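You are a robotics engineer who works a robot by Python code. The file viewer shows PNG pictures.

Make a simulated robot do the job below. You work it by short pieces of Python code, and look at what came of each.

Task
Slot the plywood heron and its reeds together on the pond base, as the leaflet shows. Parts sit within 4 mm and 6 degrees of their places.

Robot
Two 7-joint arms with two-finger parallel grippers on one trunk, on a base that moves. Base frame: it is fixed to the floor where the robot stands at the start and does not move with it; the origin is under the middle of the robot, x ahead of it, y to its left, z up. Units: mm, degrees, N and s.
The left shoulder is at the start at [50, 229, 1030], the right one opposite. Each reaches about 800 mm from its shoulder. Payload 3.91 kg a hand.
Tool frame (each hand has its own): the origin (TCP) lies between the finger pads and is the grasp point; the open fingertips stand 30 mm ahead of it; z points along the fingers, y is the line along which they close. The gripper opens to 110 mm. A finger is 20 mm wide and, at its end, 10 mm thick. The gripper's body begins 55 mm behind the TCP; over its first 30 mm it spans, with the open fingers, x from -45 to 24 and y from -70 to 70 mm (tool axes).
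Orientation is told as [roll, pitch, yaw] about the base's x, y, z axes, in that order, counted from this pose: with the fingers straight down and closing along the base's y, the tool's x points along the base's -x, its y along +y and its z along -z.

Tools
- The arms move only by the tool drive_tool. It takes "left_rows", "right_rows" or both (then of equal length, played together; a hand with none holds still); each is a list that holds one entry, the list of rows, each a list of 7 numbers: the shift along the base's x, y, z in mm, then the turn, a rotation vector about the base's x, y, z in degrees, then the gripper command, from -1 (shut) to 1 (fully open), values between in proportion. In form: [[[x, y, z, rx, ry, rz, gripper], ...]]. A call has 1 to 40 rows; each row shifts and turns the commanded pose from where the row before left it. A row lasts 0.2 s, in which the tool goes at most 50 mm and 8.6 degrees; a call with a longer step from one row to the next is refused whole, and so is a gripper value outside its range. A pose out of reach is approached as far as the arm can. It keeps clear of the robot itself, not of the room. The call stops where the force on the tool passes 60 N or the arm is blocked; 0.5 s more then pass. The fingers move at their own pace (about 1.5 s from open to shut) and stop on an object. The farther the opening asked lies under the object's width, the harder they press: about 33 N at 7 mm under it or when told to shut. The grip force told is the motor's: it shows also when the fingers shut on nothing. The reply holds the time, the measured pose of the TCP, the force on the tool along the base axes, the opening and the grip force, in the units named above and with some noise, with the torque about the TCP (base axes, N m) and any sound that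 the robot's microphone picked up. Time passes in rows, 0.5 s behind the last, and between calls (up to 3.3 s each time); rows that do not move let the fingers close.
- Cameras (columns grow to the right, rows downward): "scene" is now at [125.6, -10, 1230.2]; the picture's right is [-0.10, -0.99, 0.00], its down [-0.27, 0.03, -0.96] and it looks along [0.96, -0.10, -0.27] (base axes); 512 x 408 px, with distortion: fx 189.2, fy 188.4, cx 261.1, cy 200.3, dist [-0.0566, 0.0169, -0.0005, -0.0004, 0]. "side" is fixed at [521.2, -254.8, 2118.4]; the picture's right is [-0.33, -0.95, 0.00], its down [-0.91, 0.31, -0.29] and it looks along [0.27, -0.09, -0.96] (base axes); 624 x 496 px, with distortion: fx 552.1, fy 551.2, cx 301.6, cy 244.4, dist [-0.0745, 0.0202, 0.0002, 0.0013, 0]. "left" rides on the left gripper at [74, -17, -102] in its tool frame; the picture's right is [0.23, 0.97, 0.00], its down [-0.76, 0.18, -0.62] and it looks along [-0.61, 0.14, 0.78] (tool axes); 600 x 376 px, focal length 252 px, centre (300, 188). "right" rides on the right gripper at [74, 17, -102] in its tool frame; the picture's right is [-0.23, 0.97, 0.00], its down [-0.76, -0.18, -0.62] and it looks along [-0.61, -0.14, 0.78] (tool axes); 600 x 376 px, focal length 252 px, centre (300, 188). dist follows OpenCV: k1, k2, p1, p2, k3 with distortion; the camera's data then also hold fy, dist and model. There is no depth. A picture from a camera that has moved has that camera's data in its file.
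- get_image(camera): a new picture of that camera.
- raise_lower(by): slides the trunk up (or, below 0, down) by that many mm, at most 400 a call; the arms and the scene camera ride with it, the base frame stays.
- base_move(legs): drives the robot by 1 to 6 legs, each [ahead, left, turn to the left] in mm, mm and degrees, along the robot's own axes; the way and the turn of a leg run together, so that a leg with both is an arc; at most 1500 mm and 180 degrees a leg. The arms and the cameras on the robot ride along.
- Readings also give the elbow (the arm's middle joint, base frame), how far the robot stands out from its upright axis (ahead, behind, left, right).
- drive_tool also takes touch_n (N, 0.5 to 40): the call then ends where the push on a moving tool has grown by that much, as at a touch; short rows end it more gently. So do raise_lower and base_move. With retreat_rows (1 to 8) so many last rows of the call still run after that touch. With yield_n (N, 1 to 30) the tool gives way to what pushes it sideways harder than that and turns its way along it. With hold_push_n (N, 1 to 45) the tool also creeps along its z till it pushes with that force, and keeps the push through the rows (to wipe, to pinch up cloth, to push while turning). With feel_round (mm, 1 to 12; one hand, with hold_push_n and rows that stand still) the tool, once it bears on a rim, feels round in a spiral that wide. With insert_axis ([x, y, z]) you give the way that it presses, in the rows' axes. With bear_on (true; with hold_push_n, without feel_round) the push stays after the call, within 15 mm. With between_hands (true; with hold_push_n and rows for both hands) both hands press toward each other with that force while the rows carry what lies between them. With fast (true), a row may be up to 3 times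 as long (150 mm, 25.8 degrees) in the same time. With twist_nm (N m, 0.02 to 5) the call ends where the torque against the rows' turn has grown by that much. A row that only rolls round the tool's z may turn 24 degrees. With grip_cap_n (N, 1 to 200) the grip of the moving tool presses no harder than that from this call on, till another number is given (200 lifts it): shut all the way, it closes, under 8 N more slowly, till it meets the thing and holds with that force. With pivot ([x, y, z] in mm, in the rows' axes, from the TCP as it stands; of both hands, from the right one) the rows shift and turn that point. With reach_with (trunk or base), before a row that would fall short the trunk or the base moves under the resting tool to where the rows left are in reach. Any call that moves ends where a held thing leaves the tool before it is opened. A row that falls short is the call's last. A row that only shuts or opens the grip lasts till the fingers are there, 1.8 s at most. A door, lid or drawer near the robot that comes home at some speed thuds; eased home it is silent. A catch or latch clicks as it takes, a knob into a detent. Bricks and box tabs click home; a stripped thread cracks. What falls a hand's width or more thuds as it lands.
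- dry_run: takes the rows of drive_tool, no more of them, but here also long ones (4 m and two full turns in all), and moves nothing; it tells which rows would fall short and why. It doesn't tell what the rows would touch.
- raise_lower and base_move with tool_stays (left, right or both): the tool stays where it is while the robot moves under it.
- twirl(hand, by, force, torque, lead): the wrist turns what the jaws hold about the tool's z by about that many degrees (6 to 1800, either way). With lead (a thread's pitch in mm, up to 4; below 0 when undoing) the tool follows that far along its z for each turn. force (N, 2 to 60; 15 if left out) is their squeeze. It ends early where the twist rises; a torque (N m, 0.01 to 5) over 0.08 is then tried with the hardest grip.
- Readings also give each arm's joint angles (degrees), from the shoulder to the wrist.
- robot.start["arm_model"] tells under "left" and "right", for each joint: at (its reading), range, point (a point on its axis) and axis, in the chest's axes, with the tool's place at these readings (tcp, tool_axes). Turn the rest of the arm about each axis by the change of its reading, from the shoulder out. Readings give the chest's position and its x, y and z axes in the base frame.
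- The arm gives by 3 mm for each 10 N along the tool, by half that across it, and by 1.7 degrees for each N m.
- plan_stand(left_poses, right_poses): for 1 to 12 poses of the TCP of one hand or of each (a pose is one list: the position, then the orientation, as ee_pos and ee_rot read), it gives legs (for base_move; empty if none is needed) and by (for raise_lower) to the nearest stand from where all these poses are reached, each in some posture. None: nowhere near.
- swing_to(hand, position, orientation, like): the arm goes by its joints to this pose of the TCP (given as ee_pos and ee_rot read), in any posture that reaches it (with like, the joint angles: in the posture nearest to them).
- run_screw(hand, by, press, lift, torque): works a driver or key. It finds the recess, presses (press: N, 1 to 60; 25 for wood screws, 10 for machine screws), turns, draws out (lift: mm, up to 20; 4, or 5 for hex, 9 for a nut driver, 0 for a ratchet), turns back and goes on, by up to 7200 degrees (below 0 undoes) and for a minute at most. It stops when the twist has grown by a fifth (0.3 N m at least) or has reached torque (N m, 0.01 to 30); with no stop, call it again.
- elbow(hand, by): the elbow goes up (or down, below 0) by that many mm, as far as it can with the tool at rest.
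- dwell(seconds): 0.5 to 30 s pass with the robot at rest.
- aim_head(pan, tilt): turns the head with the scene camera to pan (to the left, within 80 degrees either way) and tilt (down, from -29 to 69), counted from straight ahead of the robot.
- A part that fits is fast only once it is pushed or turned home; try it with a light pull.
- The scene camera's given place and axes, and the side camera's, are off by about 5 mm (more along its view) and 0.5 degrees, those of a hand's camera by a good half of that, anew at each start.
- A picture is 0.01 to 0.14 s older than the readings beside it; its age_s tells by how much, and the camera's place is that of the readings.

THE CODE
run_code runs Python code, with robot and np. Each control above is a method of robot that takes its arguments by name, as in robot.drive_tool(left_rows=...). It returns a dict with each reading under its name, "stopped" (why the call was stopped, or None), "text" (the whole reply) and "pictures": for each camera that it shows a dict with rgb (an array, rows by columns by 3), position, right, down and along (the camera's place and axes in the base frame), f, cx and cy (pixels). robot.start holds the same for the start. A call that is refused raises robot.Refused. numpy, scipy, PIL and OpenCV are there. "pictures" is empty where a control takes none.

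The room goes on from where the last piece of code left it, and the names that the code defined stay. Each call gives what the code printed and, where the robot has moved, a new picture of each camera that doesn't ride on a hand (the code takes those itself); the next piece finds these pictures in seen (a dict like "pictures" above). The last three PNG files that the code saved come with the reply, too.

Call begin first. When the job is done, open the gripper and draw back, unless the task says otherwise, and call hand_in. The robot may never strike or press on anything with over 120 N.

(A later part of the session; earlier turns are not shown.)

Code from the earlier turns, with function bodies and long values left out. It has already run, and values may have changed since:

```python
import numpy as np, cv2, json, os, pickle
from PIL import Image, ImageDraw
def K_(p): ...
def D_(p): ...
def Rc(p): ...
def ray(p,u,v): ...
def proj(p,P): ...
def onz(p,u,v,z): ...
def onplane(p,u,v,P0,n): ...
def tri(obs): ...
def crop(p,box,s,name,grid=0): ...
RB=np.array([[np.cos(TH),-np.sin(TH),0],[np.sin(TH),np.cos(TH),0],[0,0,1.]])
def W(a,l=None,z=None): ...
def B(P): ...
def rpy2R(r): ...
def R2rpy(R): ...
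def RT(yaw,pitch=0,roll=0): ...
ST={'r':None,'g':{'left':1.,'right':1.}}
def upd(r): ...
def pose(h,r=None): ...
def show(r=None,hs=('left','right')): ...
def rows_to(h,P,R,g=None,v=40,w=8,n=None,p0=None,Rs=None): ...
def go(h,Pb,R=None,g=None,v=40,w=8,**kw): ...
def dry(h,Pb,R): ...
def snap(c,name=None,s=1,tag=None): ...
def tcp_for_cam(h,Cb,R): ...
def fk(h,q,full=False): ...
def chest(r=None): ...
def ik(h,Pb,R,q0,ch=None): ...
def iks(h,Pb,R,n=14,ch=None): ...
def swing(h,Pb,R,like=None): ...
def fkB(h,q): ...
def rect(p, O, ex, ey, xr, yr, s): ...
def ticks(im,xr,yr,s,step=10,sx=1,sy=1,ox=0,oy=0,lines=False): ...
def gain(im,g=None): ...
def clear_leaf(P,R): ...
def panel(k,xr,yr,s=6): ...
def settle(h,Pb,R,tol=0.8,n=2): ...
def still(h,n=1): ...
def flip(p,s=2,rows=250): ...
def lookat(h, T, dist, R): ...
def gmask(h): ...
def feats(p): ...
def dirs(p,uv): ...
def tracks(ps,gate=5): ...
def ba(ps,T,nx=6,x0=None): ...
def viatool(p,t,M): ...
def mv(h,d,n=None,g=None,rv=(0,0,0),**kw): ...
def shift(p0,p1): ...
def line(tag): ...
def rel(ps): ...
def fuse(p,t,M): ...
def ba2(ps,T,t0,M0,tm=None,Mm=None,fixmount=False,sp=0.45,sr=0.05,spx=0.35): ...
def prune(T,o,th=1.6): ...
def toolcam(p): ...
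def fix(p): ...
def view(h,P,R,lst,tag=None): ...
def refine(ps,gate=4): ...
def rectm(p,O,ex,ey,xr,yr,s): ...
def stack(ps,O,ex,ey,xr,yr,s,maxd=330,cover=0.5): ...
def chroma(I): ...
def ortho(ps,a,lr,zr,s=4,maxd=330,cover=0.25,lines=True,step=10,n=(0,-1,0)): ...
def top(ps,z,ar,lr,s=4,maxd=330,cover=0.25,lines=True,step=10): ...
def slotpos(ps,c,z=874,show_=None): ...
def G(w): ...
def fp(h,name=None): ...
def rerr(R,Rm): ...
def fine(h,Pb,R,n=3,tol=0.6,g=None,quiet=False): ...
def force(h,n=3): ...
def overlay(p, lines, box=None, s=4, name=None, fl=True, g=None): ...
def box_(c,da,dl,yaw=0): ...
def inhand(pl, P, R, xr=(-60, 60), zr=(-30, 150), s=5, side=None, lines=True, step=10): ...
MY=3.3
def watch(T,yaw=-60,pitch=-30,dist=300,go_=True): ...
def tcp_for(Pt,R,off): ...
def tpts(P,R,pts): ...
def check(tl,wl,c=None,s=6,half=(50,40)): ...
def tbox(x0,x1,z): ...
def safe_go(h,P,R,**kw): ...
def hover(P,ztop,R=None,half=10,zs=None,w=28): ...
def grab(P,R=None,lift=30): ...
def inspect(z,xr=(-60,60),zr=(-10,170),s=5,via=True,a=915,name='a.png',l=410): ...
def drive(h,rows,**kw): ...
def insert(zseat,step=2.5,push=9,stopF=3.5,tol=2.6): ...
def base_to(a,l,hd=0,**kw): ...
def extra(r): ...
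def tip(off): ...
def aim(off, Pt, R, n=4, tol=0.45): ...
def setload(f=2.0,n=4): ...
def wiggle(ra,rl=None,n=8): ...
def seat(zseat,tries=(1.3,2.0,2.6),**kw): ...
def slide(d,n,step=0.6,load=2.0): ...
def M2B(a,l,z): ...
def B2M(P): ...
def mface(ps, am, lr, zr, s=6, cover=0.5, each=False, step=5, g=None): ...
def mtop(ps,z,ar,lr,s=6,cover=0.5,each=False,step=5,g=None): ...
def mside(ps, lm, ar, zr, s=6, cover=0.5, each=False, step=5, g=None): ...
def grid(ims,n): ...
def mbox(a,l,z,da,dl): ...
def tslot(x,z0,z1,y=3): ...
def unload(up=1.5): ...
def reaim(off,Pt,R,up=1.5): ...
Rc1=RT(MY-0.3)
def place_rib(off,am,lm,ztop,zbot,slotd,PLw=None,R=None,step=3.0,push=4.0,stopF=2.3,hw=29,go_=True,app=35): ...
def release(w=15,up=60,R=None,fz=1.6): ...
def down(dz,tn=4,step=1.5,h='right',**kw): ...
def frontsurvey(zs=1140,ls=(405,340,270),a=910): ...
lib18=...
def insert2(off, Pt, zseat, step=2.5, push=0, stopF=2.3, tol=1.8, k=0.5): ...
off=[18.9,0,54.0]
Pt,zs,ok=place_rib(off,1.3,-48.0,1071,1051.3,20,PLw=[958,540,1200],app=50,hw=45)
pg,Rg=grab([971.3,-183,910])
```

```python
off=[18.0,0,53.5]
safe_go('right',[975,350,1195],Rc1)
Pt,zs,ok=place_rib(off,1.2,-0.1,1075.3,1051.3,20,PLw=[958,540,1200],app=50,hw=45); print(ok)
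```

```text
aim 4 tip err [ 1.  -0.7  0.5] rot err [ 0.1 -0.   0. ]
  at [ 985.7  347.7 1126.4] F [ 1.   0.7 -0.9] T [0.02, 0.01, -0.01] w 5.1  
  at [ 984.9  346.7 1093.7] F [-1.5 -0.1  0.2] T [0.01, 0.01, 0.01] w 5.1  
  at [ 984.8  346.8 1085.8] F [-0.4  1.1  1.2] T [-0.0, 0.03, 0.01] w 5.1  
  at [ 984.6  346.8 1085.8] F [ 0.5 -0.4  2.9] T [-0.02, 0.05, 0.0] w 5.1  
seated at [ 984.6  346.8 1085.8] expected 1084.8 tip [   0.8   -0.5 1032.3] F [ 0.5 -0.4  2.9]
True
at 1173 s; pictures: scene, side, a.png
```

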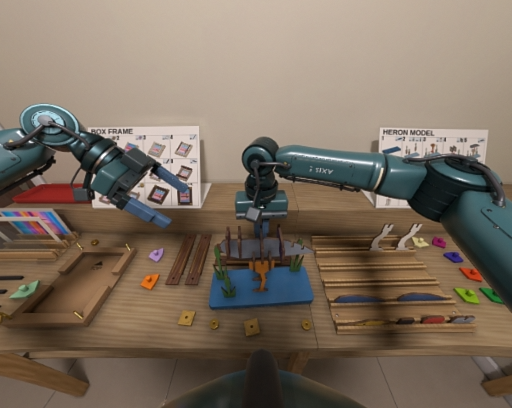

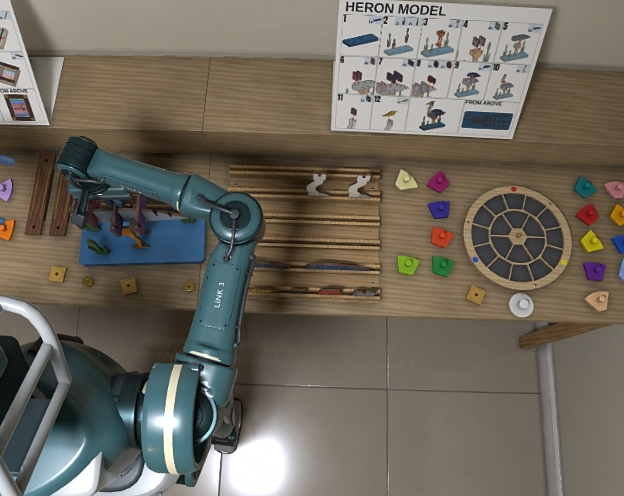

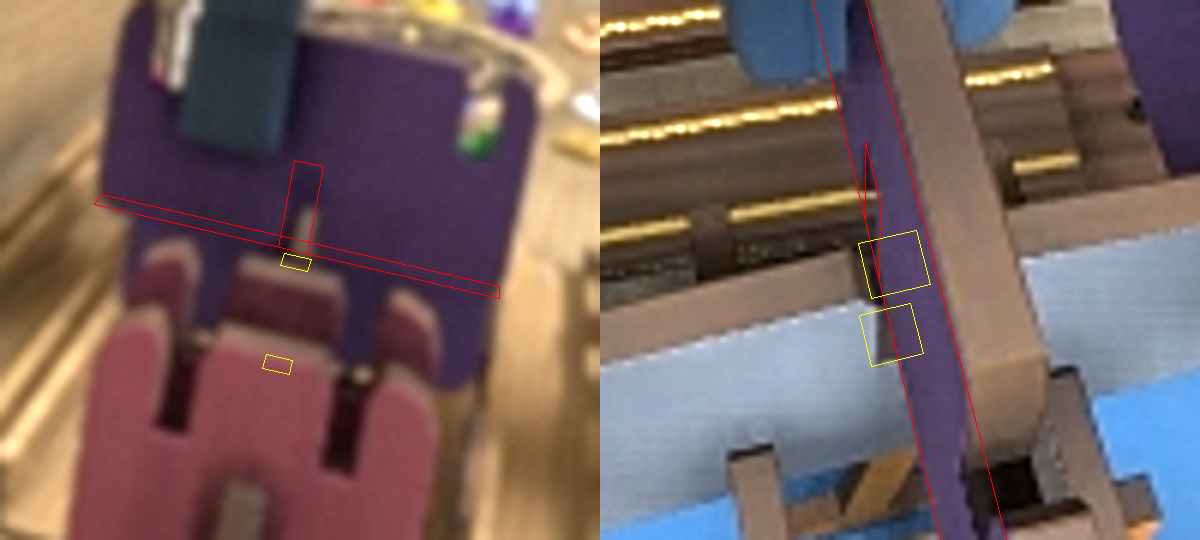

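```python
release(up=70)
safe_go('right',[950,220,1190],RT(-20)); safe_go('right',[880,-30,1120],RT(-90))
hover([851.7,-47.5,904],894.2,half=10,zs=1020); show(hs=['right'])
pg,Rg=grab([851.7,-47.5,904]); print(R2rpy(RB.T@Rg))
safe_go('right',[880,-40,1080],RT(-90)); safe_go('right',[930,30,1195],RT(-90))
inspect(1195,zr=(-10,70),xr=(-30,60),s=10); show()
```

```text
release at [ 983.7  345.8 1084.8] [-0.   0.3  0.8]
[] [ 984.9  345.4 1154.7]
short by 3.9 []
fine 1 err [ 0.6 -0.1 -0.6] [-0.  -0.2 -0.1]
right B [851.9 -48.5 933. ] rpy [  0.1   0.  -90.1] F [ 0.4 -0.  -0.3] w 28.3 0.0 q [  77   87 -101  119 -103   70  -56] elb [ 610.2 -190.9 1231.1]
t 1186.4 robot [525.9 350.7] -0.2 chest z 1243.4 out [502.0, 295.0, 568.0, 599.0] stopped None
fine 1 err [ 0.9  0.  -0.4] [ 0.  -0.2 -0. ]
gripped at [851.6 -47.9 903.8] F [-2.7 -0.6  0.4] w 5.0
 eased [-2.8 -0.3  0.5]
lifted [853.  -47.9 933.1] [ 0.4 -0.3 -1.2] []
[ -0.5   0.5 -90.1]
short by 3.1 []
left B [ 917.3  515.3 1193.4] rpy [ -0.1 -49.9 -89.7] F [-0.6 -0.3  0.1] w 109.9 0.1 q [ 77  68 -60 116 -54  70 138] elb [ 710.3  855.5 1221.3]
right B [ 915.4  412.9 1195.9] rpy [ 0.5 -0.4 -0.2] F [-0.7 -0.3 -0.7] w 5.0 32.9 q [104   4 -79  88 -77 101 -94] elb [ 875.7  118.5 1318.7]
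t 1203.2 robot [525.9 350.7] -0.2 chest z 1241.5 out [461.0, 295.0, 578.0, 295.0] stopped None
at 1203 s; pictures: scene, side, b.png, a.png
```

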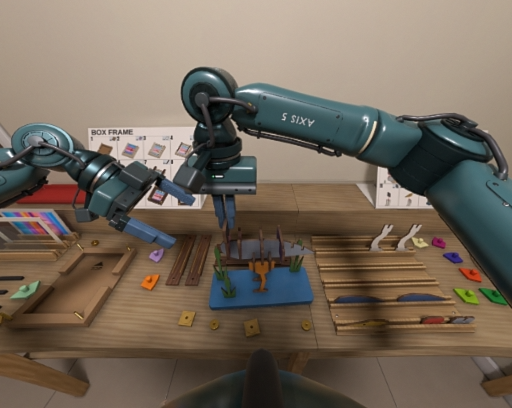

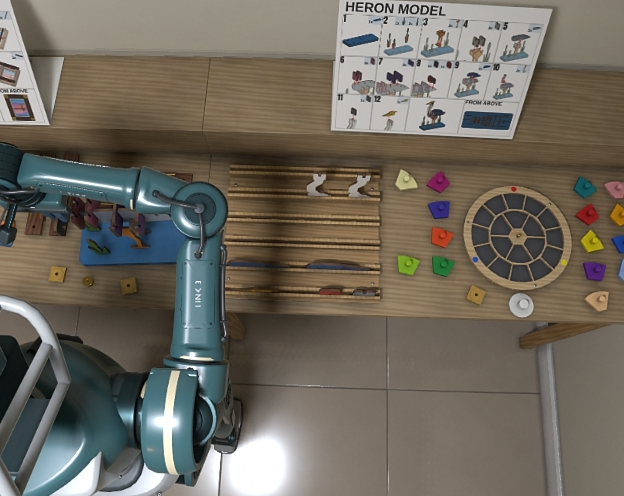

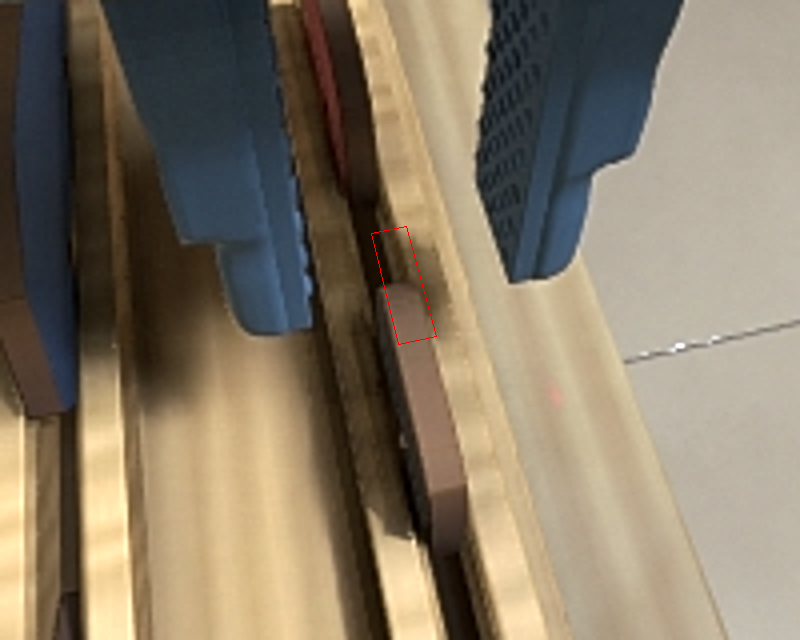

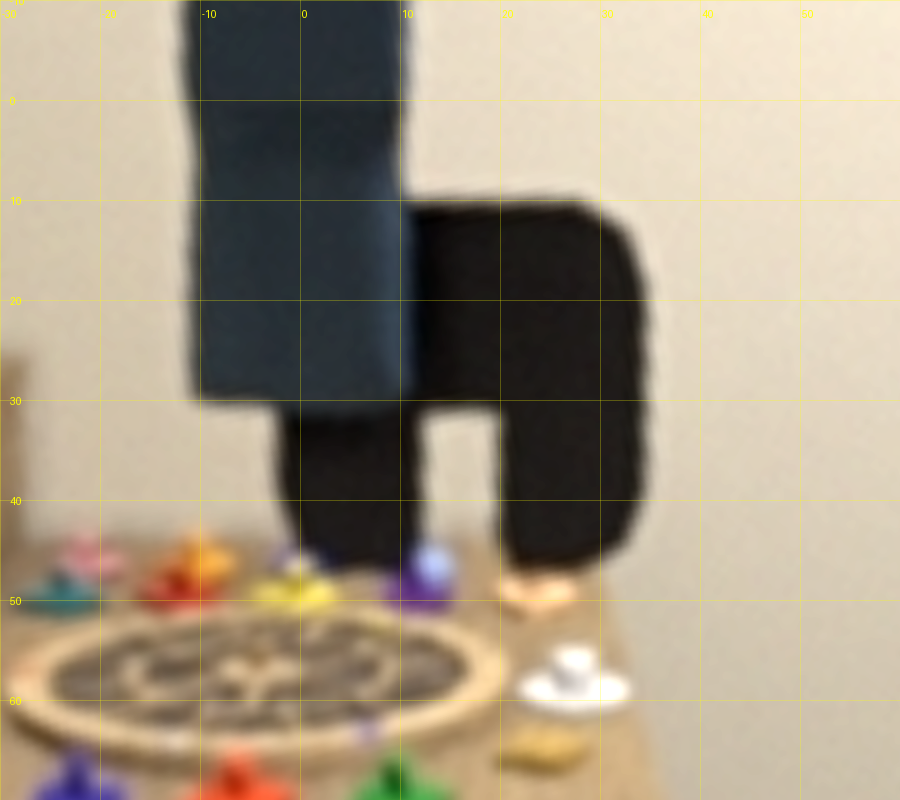

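```python
off=[16.4,0,47.2]
safe_go('right',[985,260,1180],Rc1)
Pt,zs,ok=place_rib(off,1.7,-105.5,1048,1028.8,16,PLw=[930,520,1230],app=60,hw=18,step=2.5); print(ok)
```

```text
aim 2 tip err [ 0.4  0.2 -0.4] rot err [ 0.3  0.  -0.2]
  at [ 989.4  242.  1074.5] F [1.  1.5 0.3] T [0.02, -0.0, 0.03] w 5.0  
  at [ 989.   242.1 1059.5] F [-0.6 -1.3  0.1] T [0.01, 0.05, 0.04] w 5.0  
seated at [ 989.   242.1 1059.5] expected 1060.0 tip [   0.9 -105.1 1012.3] F [-0.6 -1.3  0.1]
True
at 1245 s; pictures: scene, side, a.png
```

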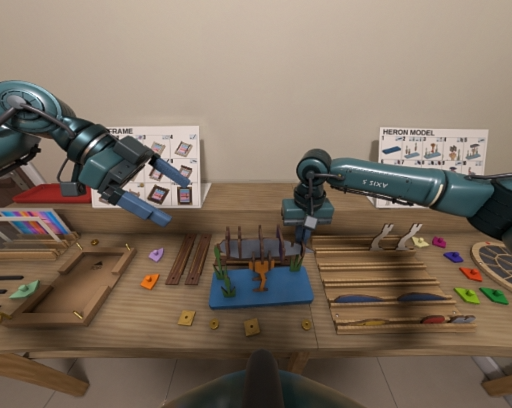

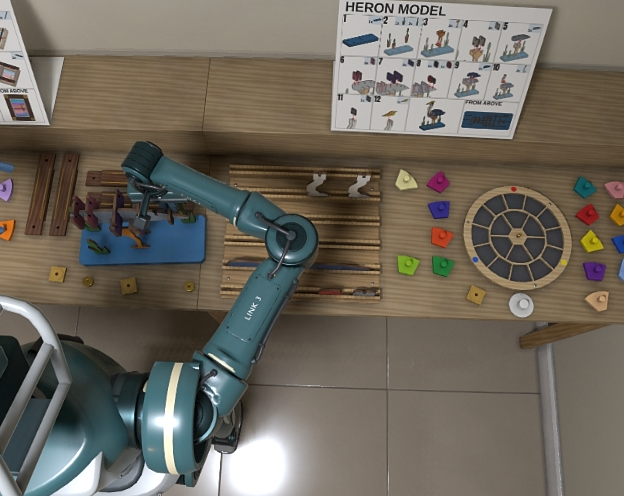

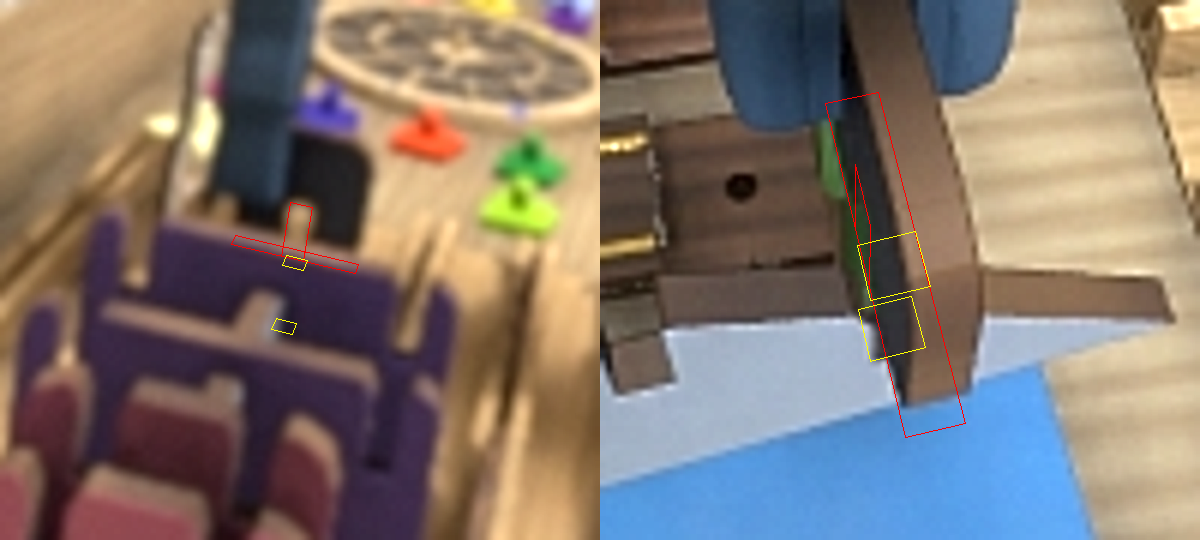

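```python
SP=[(98.5,1062),(89,1075.3),(-10,1075.3),(-44,1070.5),(-73,1059),(-100,1047),(-141,1015),(-60,1007.5),(55,1007.5),(82,1019),(96,1039),(98.5,1062)]
def spine_lines(am=-1.8):
    L=[([M2B(am,l,z) for l,z in SP],'yellow')]
    for l,z in((79.3,1055.5),(51.3,1055.5),(-.3,1051.3),(-48.1,1051.3),(-77.7,1039),(-105.5,1028.8)): L.append(([M2B(am,l+3.2,z+10),M2B(am,l+3.2,z),M2B(am,l-3.2,z),M2B(am,l-3.2,z+10)],'red'))
    return L
fp('right'); overlay(ST['lastright'],spine_lines(-1.3),(150,0,450,200),4,'a.png')
```

```text
at 1245 s; pictures: a.png
```

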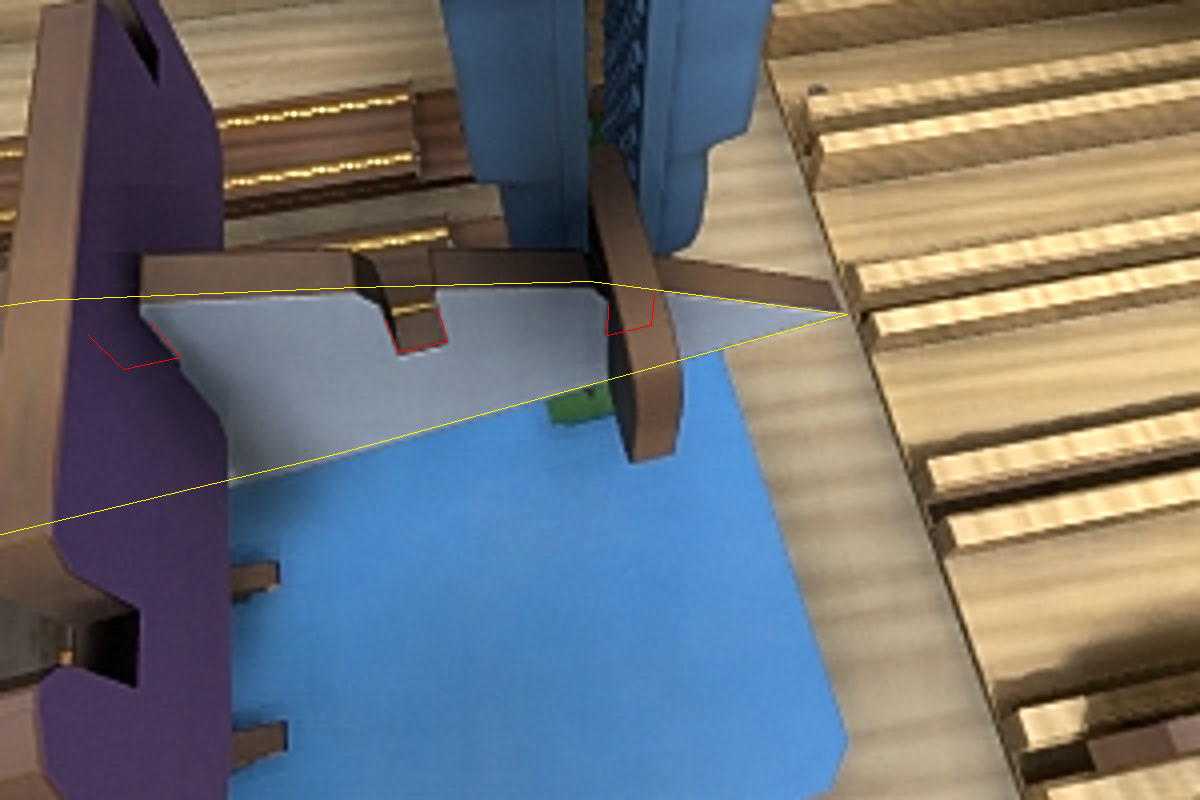

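```python
release(up=90)
safe_go('right',[960,200,1180],RT(-10)); safe_go('right',[880,-100,1120],RT(-90))
hover([851.5,-119,907],902.5,half=10,zs=1020); show(hs=['right'])
pg,Rg=grab([851.3,-119,907]); print(R2rpy(RB.T@Rg))
safe_go('right',[880,-100,1080],RT(-90)); safe_go('right',[930,30,1195],RT(-90))
inspect(1195,zr=(-10,70),xr=(-30,60),s=10); show()
```

```text
release at [ 989.1  242.1 1059.5] [-1.  -0.9  1.2]
[] [ 989.8  242.9 1149.2]
short by 3.6 []
fine 2 err [ 0.5 -1.2 -0.1] [-0.3 -0.1 -0.2]
right B [ 852.1 -120.8  942.5] rpy [  0.1  -0.3 -90.1] F [0.5 0.3 0.5] w 28.0 0.1 q [ 78  93 -98 110 -97  70 -71] elb [ 574.3 -190.8 1235.3]
t 1259.0 robot [525.9 350.7] -0.2 chest z 1238.8 out [474.0, 295.0, 569.0, 595.0] stopped None
fine 1 err [-0.3 -0.4  0.7] [ 0.2  0.4 -0.2]
gripped at [ 851.5 -119.8  907.8] F [0.2 0.5 0.7] w 5.0
lifted [ 849.8 -119.6  938.6] [-0.4  0.9  0.4] []
[ -0.4   0.2 -89.8]
short by 3.3 []
short by 4.2 []
short by 3.1 []
left B [ 916.6  514.3 1195. ] rpy [  0.  -50.2 -89.9] F [ 0.2 -0.2 -0.6] w 109.9 0.0 q [ 77  67 -60 116 -53  70 138] elb [ 711.2  855.9 1217. ]
right B [ 916.   408.7 1197.5] rpy [-0.2 -0.1  0. ] F [ 0.2 -0.2 -0.4] w 5.0 33.4 q [105   4 -80  87 -76 102 -94] elb [ 874.5  121.3 1324.8]
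t 1274.8 robot [525.9 350.7] -0.2 chest z 1240.4 out [461.0, 295.0, 577.0, 295.0] stopped None
at 1275 s; pictures: scene, side, b.png, a.png
```

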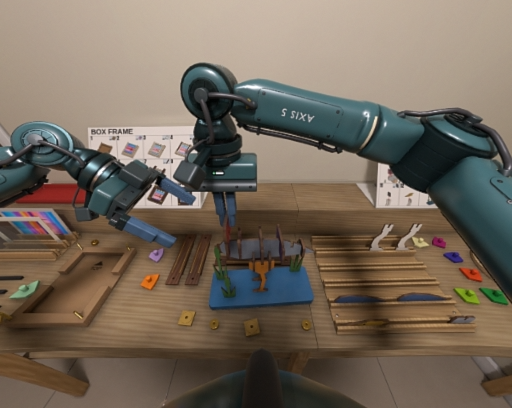

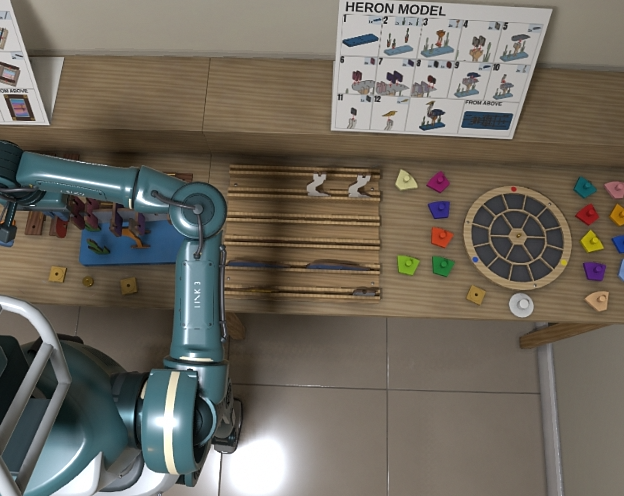

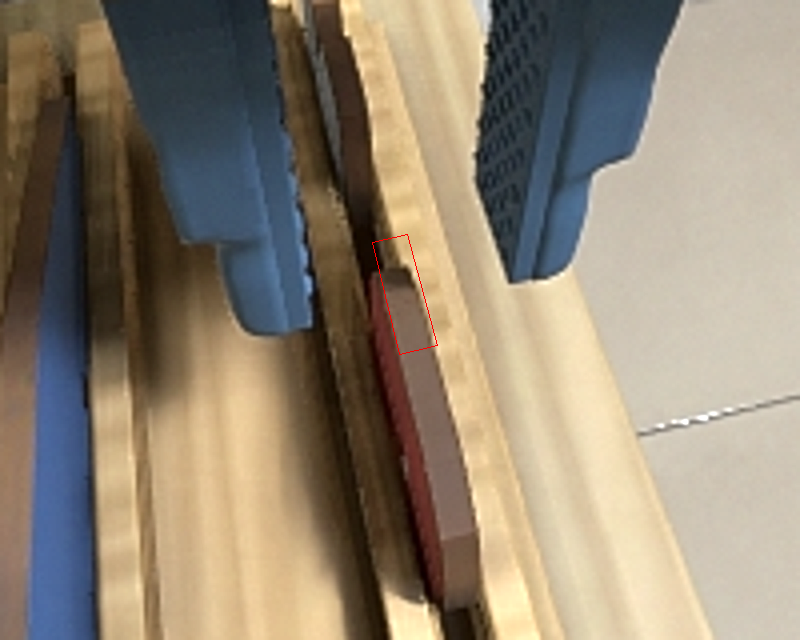

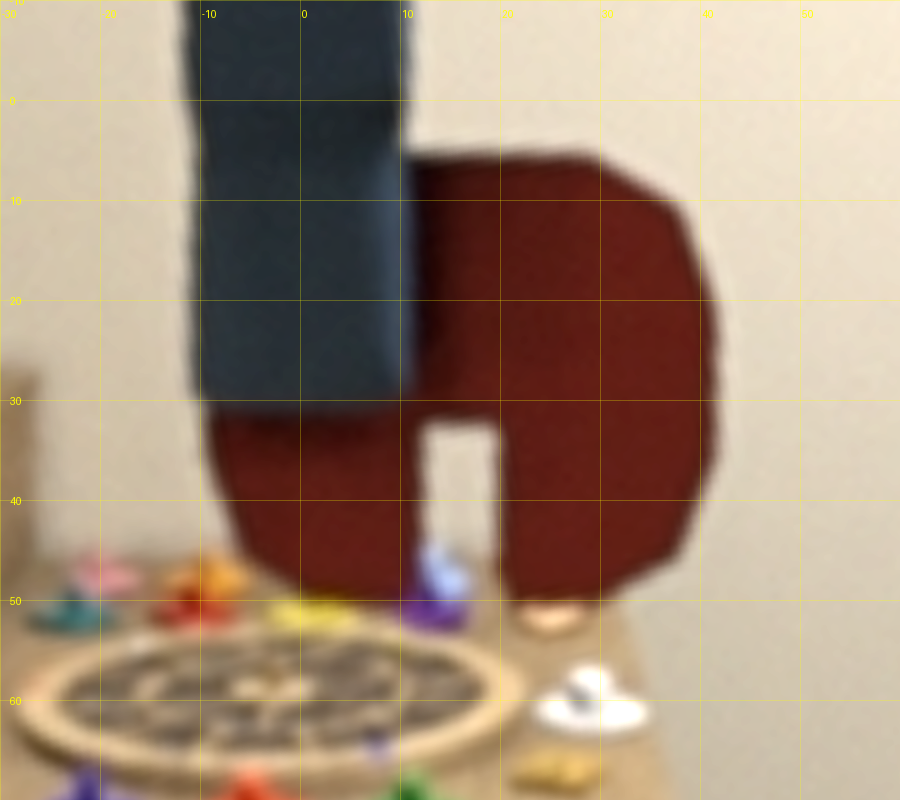

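```python
off=[16.3,0,50.6]
safe_go('right',[985,280,1185],Rc1)
Pt,zs,ok=place_rib(off,1.6,-77.6,1060,1039,18,PLw=[930,520,1230],app=55,hw=25,step=2.5); print(ok)
fp('right'); overlay(ST['lastright'],spine_lines(-1.3),(130,0,430,200),4,'b.png')
```

```text
aim 2 tip err [0.1 0.4 0.4] rot err [ 0.1  0.1 -0.1]
  at [ 989.2  268.6 1097.8] F [-0.6  0.5 -1.4] T [-0.0, 0.01, 0.01] w 5.0  
seated at [ 988.   270.2 1071.7] expected 1071.6 tip [   1.7  -77.1 1021.1] F [-1.1 -0.5  0.7]
True
at 1317 s; pictures: scene, side, a.png, b.png
```

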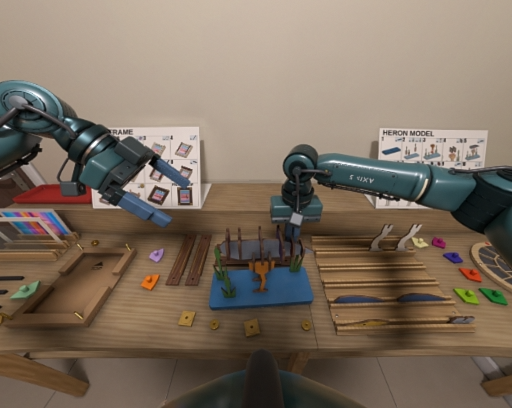

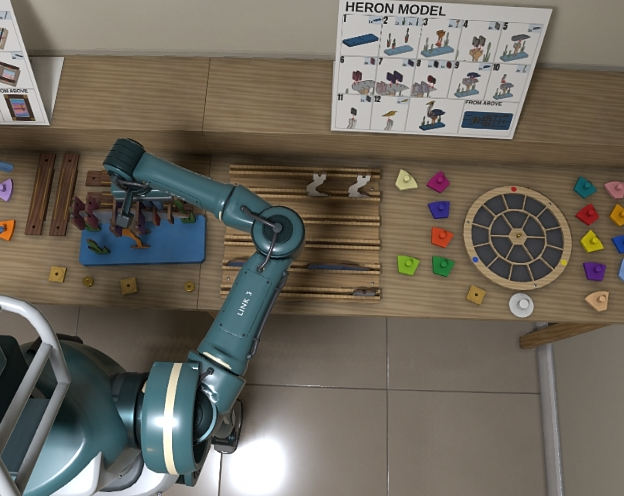

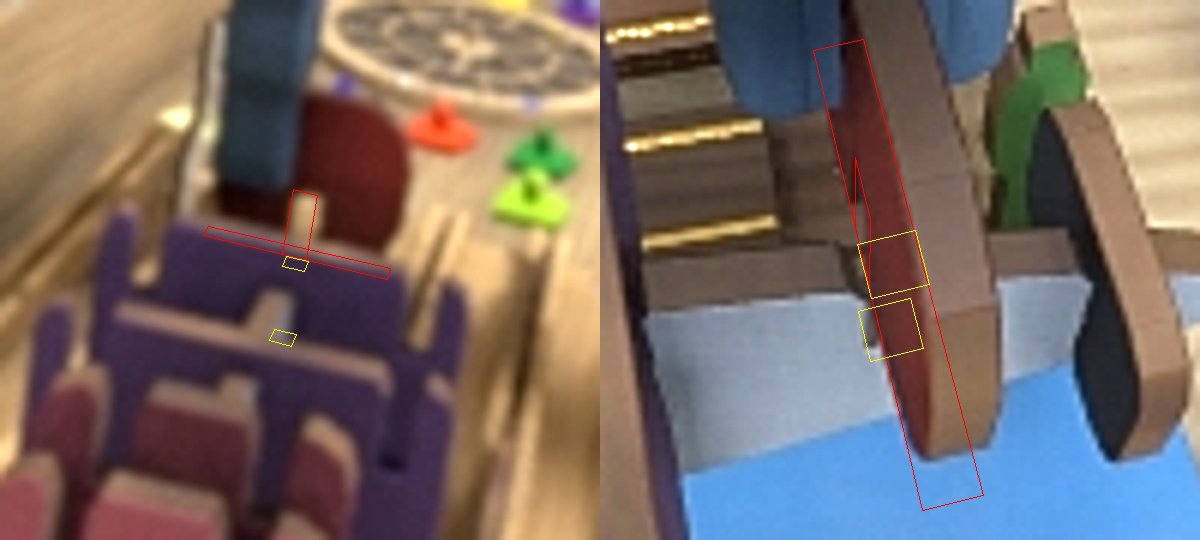

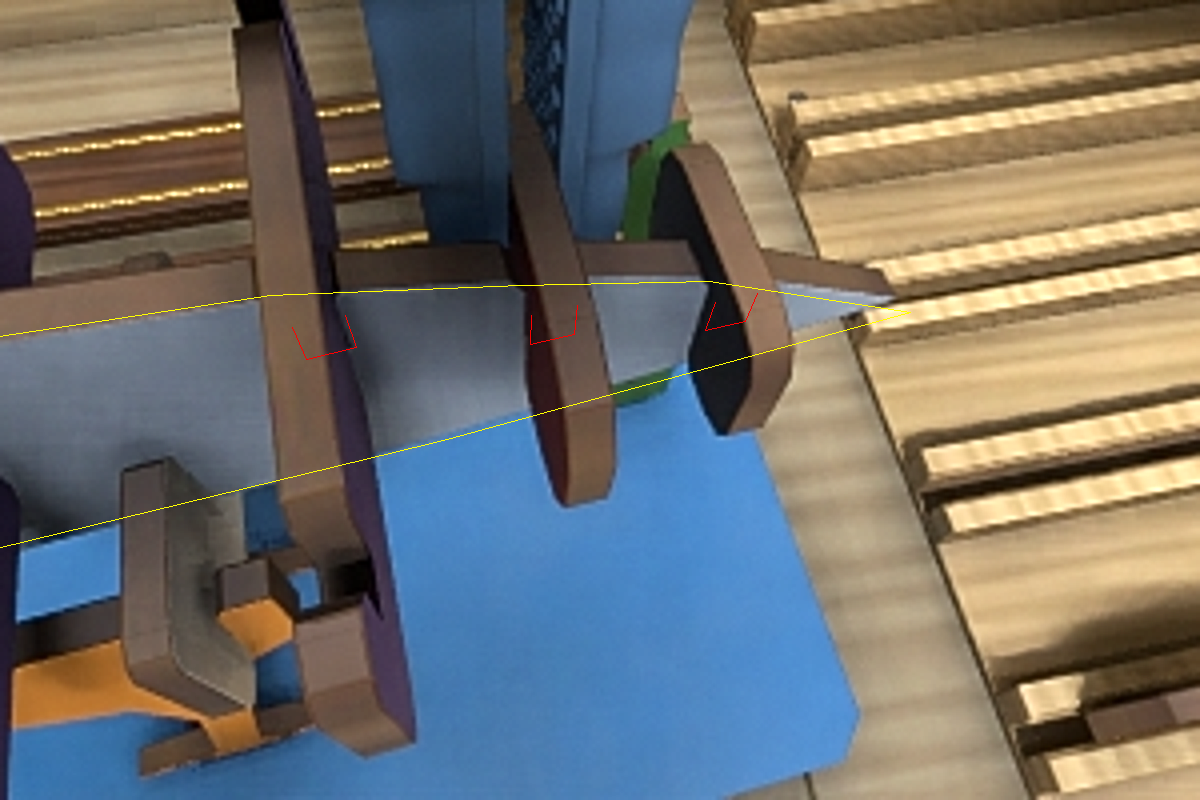

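```python
release(w=14,up=100)
mv('right',[0,0,0],g=1)
safe_go('left',[930,680,1200],RT(-90,-35))
sv=[]
for P,R in [([965,300,1165],RT(3,3)),([965,345,1165],RT(3,3)),([960,410,1170],RT(3,3)),([950,420,1170],RT(-50,0)),([950,400,1170],RT(-87,5)),([955,335,1165],RT(-87,3)),([955,290,1160],RT(-87,3))]:
    view('right',P,R,sv)
SV=[fix(p) for p in sv]
grid(mtop([SV[i] for i in(0,1,5,6)],1081,(-55,55),(-70,20),5,cover=0.4,each=True),2).save('a.png')
Image.fromarray(np.hstack(mside(SV[4:7],2.8,(-55,55),(1025,1095),4,cover=0.3,each=True,step=10))).save('b.png'); show()
```

```text
release at [ 988.1  270.2 1071.7] [-0.3  0.3  0.2]
[] [ 987.4  269.9 1171.6]
short by 3.3 []
short by 3.2 []
left B [ 930.5  679.3 1198.3] rpy [  0.  -35.3 -90. ] F [-0.   0.1  0.5] w 109.9 0.0 q [ 81  76 -58  99 -56  97 121] elb [ 666.1  877.2 1232.7]
right B [ 955.2  289.4 1159.4] rpy [ -0.3   2.7 -86.9] F [-0.3 -0.2 -0.5] w 109.6 0.0 q [108  26 -92  98 -72  91 -20] elb [ 851.     0.9 1323.8]
t 1335.8 robot [525.9 350.7] -0.2 chest z 1237.1 out [501.0, 295.0, 588.0, 404.0] stopped None
at 1336 s; pictures: scene, side, a.png, b.png
```

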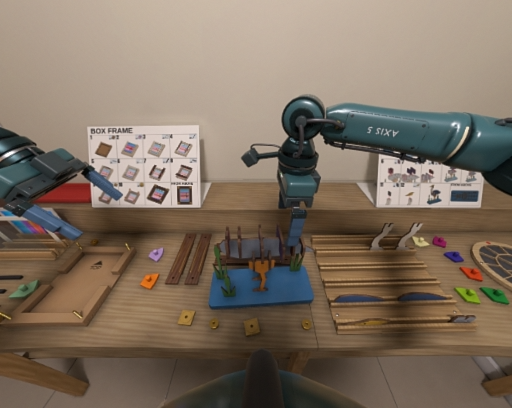

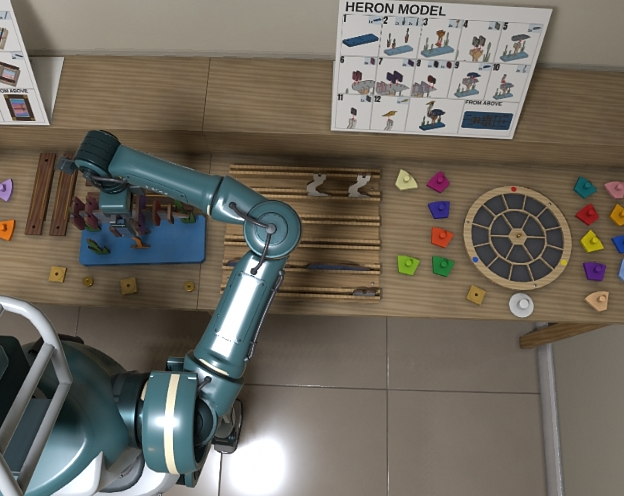

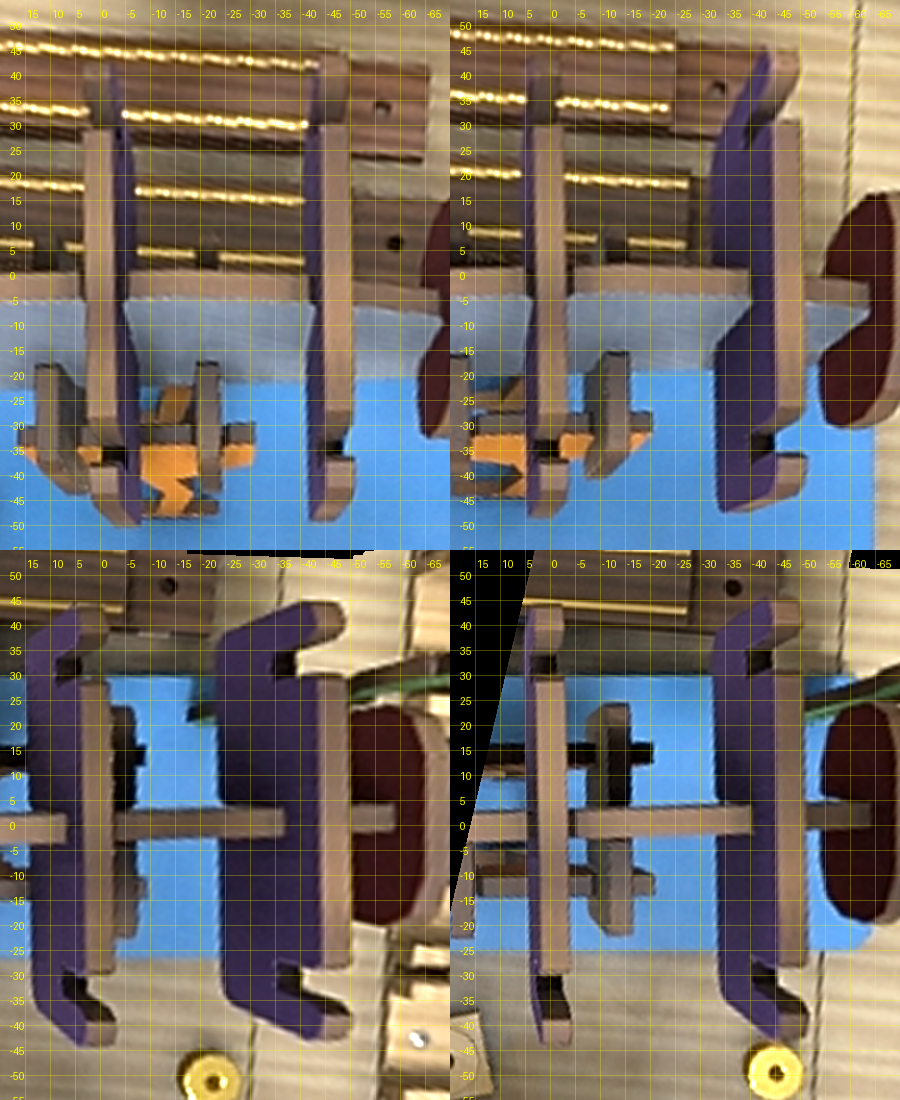

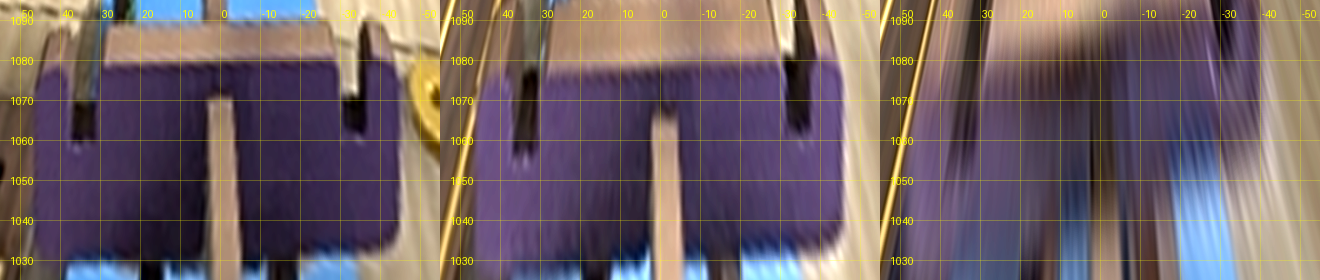

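```python
safe_go('right',[930,90,1170],RT(-90),g=G(28))
hover([911.8,80.4,909],903.5,half=10,zs=1050); show(hs=['right'])
pg,Rg=grab([911.7,80.4,909]); print(R2rpy(RB.T@Rg))
safe_go('right',[912,70,1195],RT(-90))
inspect(1195,zr=(-10,70),xr=(-110,70),s=6.5); show()
```

```text
fine 2 err [-0.2  0.8  0.4] [ 0.2 -0.1 -0.1]
right B [911.1  80.6 944.7] rpy [  0.1   0.2 -90.1] F [-0.5  0.   1. ] w 28.0 0.2 q [  86   62 -107  116 -101   72  -34] elb [ 734.7 -145.9 1227.4]
t 1342.0 robot [525.9 350.7] -0.2 chest z 1242.0 out [474.0, 295.0, 588.0, 562.0] stopped None
fine 1 err [-0.4  0.1  0.8] [-0.3 -0.1 -0. ]
gripped at [911.5  80.6 909.9] F [0.5 0.1 0. ] w 4.9
lifted [911.   80.8 939.7] [-0.4  0.7  0. ] []
[  0.2  -0.3 -90.1]
short by 3.8 []
left B [ 916.7  514.8 1195.2] rpy [  0.  -49.8 -90. ] F [-1.1  0.2 -0.5] w 109.9 0.1 q [ 78  67 -60 116 -54  71 138] elb [ 712.   857.4 1219.1]
right B [ 917.3  410.8 1193.7] rpy [ 0.1  0.  -0.4] F [ 0.2  0.4 -0.2] w 4.9 33.4 q [107   4 -83  87 -73  98 -95] elb [ 873.2  116.9 1336.9]
t 1356.6 robot [525.9 350.7] -0.2 chest z 1238.2 out [460.0, 295.0, 577.0, 295.0] stopped None
at 1357 s; pictures: scene, side, b.png, a.png
```

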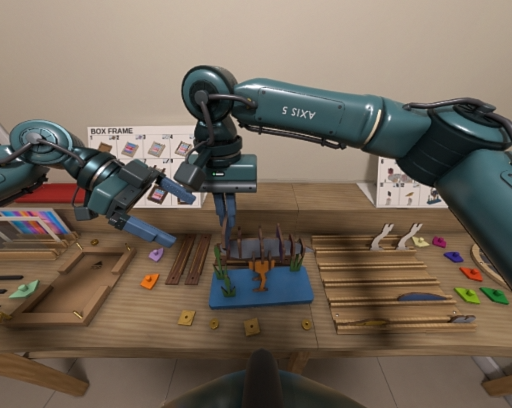

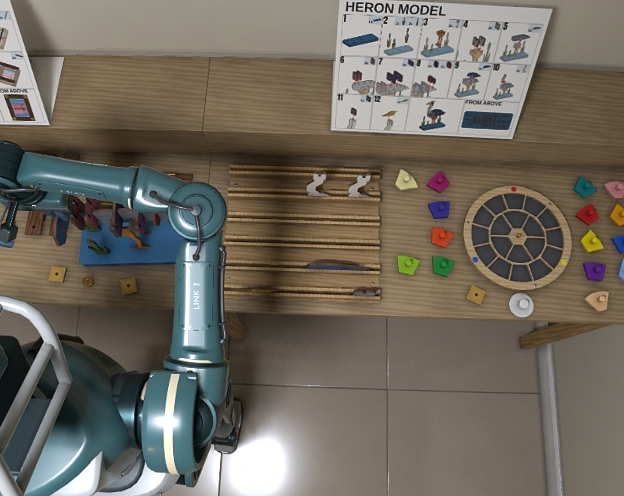

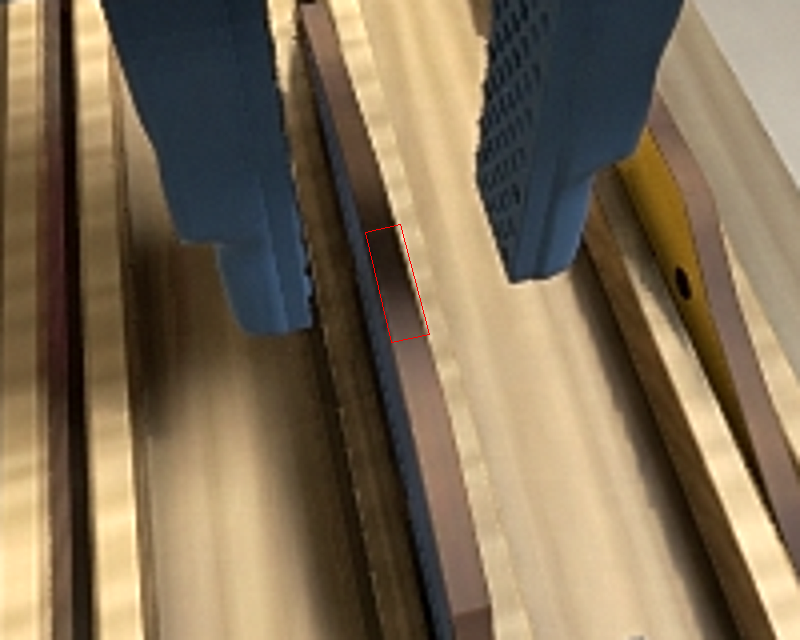

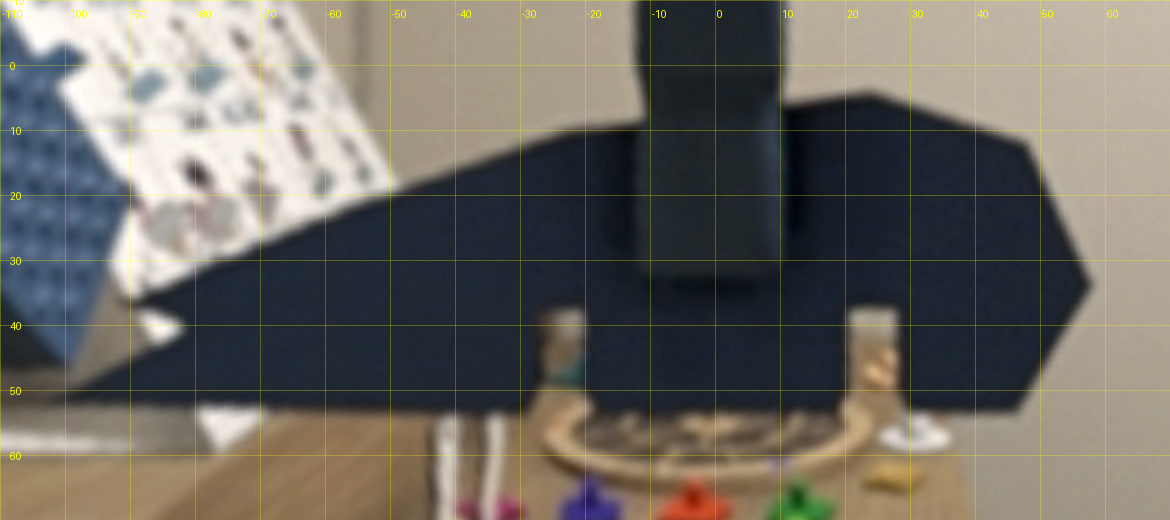

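```python
def place_long(off,am,lm,ztop,zbot,slotd,half,dyaw,PLw,step=2.5,app=45,go_=True,span=(-50,50),pitch=-45):
    R=RT(-90+MY+dyaw)
    safe_go('left',PLw,RT(-87,pitch))
    Pt=M2B(am,lm,ztop); T=tcp_for(Pt,R,off)
    safe_go('right',T+[0,0,app],R); go('right',T+[0,0,10],R); aim(off,Pt+[0,0,3],R)
    k=np.radians(dyaw); hs=(-half,half) if half else (0,)
    check([tslot(off[0]+h,off[2],off[2]-slotd) for h in hs]+[tbox(off[0]+span[0],off[0]+span[1],off[2])],[mbox(am-k*h,lm+h,z,3.2,3) for h in hs for z in(ztop,zbot)],c=Pt,s=6,half=(50,55))
    zs=zbot+off[2]-slotd
    if not go_: return Pt,zs,R
    return Pt,zs,insert2(off,Pt,zs,step=step)
off=[1.0,0,53.5]
safe_go('right',[970,340,1195],RT(-40))
Pt,zs,Rw=place_long(off,34.4,-22.5,1080.5,1060.3,16,24,1.2,[992,560,1190],app=55,go_=False)
```

```text
short by 3.1 []
aim 4 tip err [-0.5  0.4  0.1] rot err [ 0.1 -0.1 -0.1]
at 1365 s; pictures: scene, side, a.png
```

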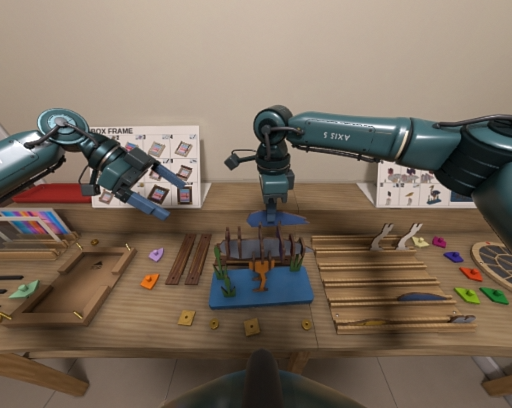

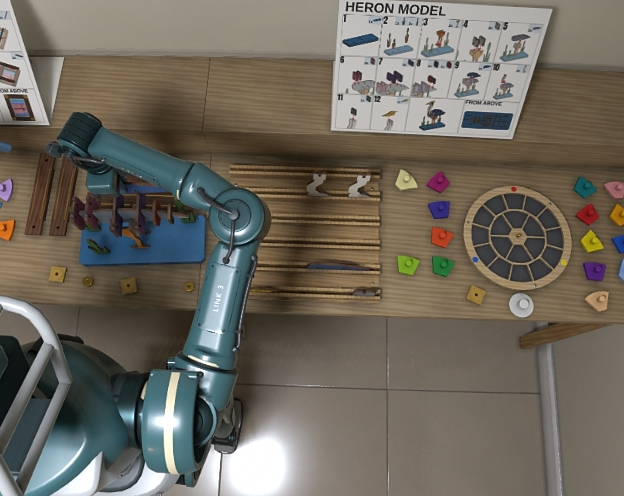

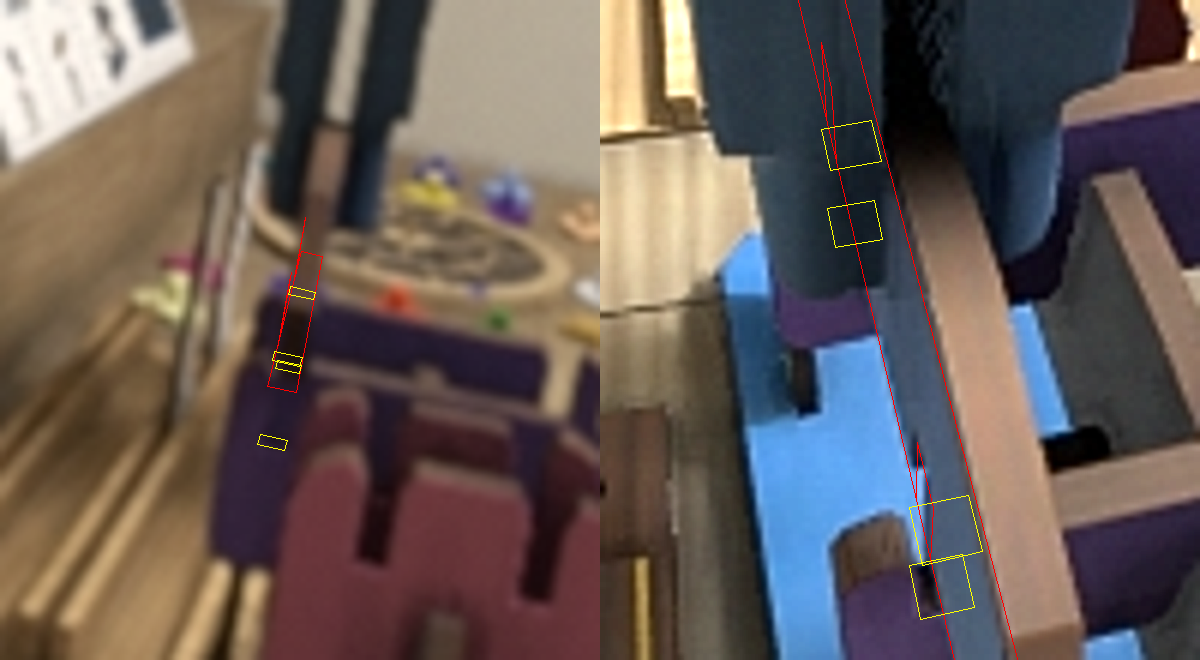

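```python
ok=insert2(off,Pt,zs,step=2.5); print(ok)
check([tbox(-50,50,53.5)],[mbox(34.4,-22.5+h,1080.5,3.2,3) for h in(-24,24)],c=Pt,s=5,half=(60,55));
```

```text
at [1001.3  324.6 1113.8] F [-1.1 -1.2  0. ] T [-0.02, 0.02, -0.02] w 4.9  
seated at [1002.1  324.5 1097.8] expected 1097.8 tip [  35.2  -22.9 1044.3] F [0.6 0.8 0.2]
True
at 1400 s; pictures: scene, side, a.png
```

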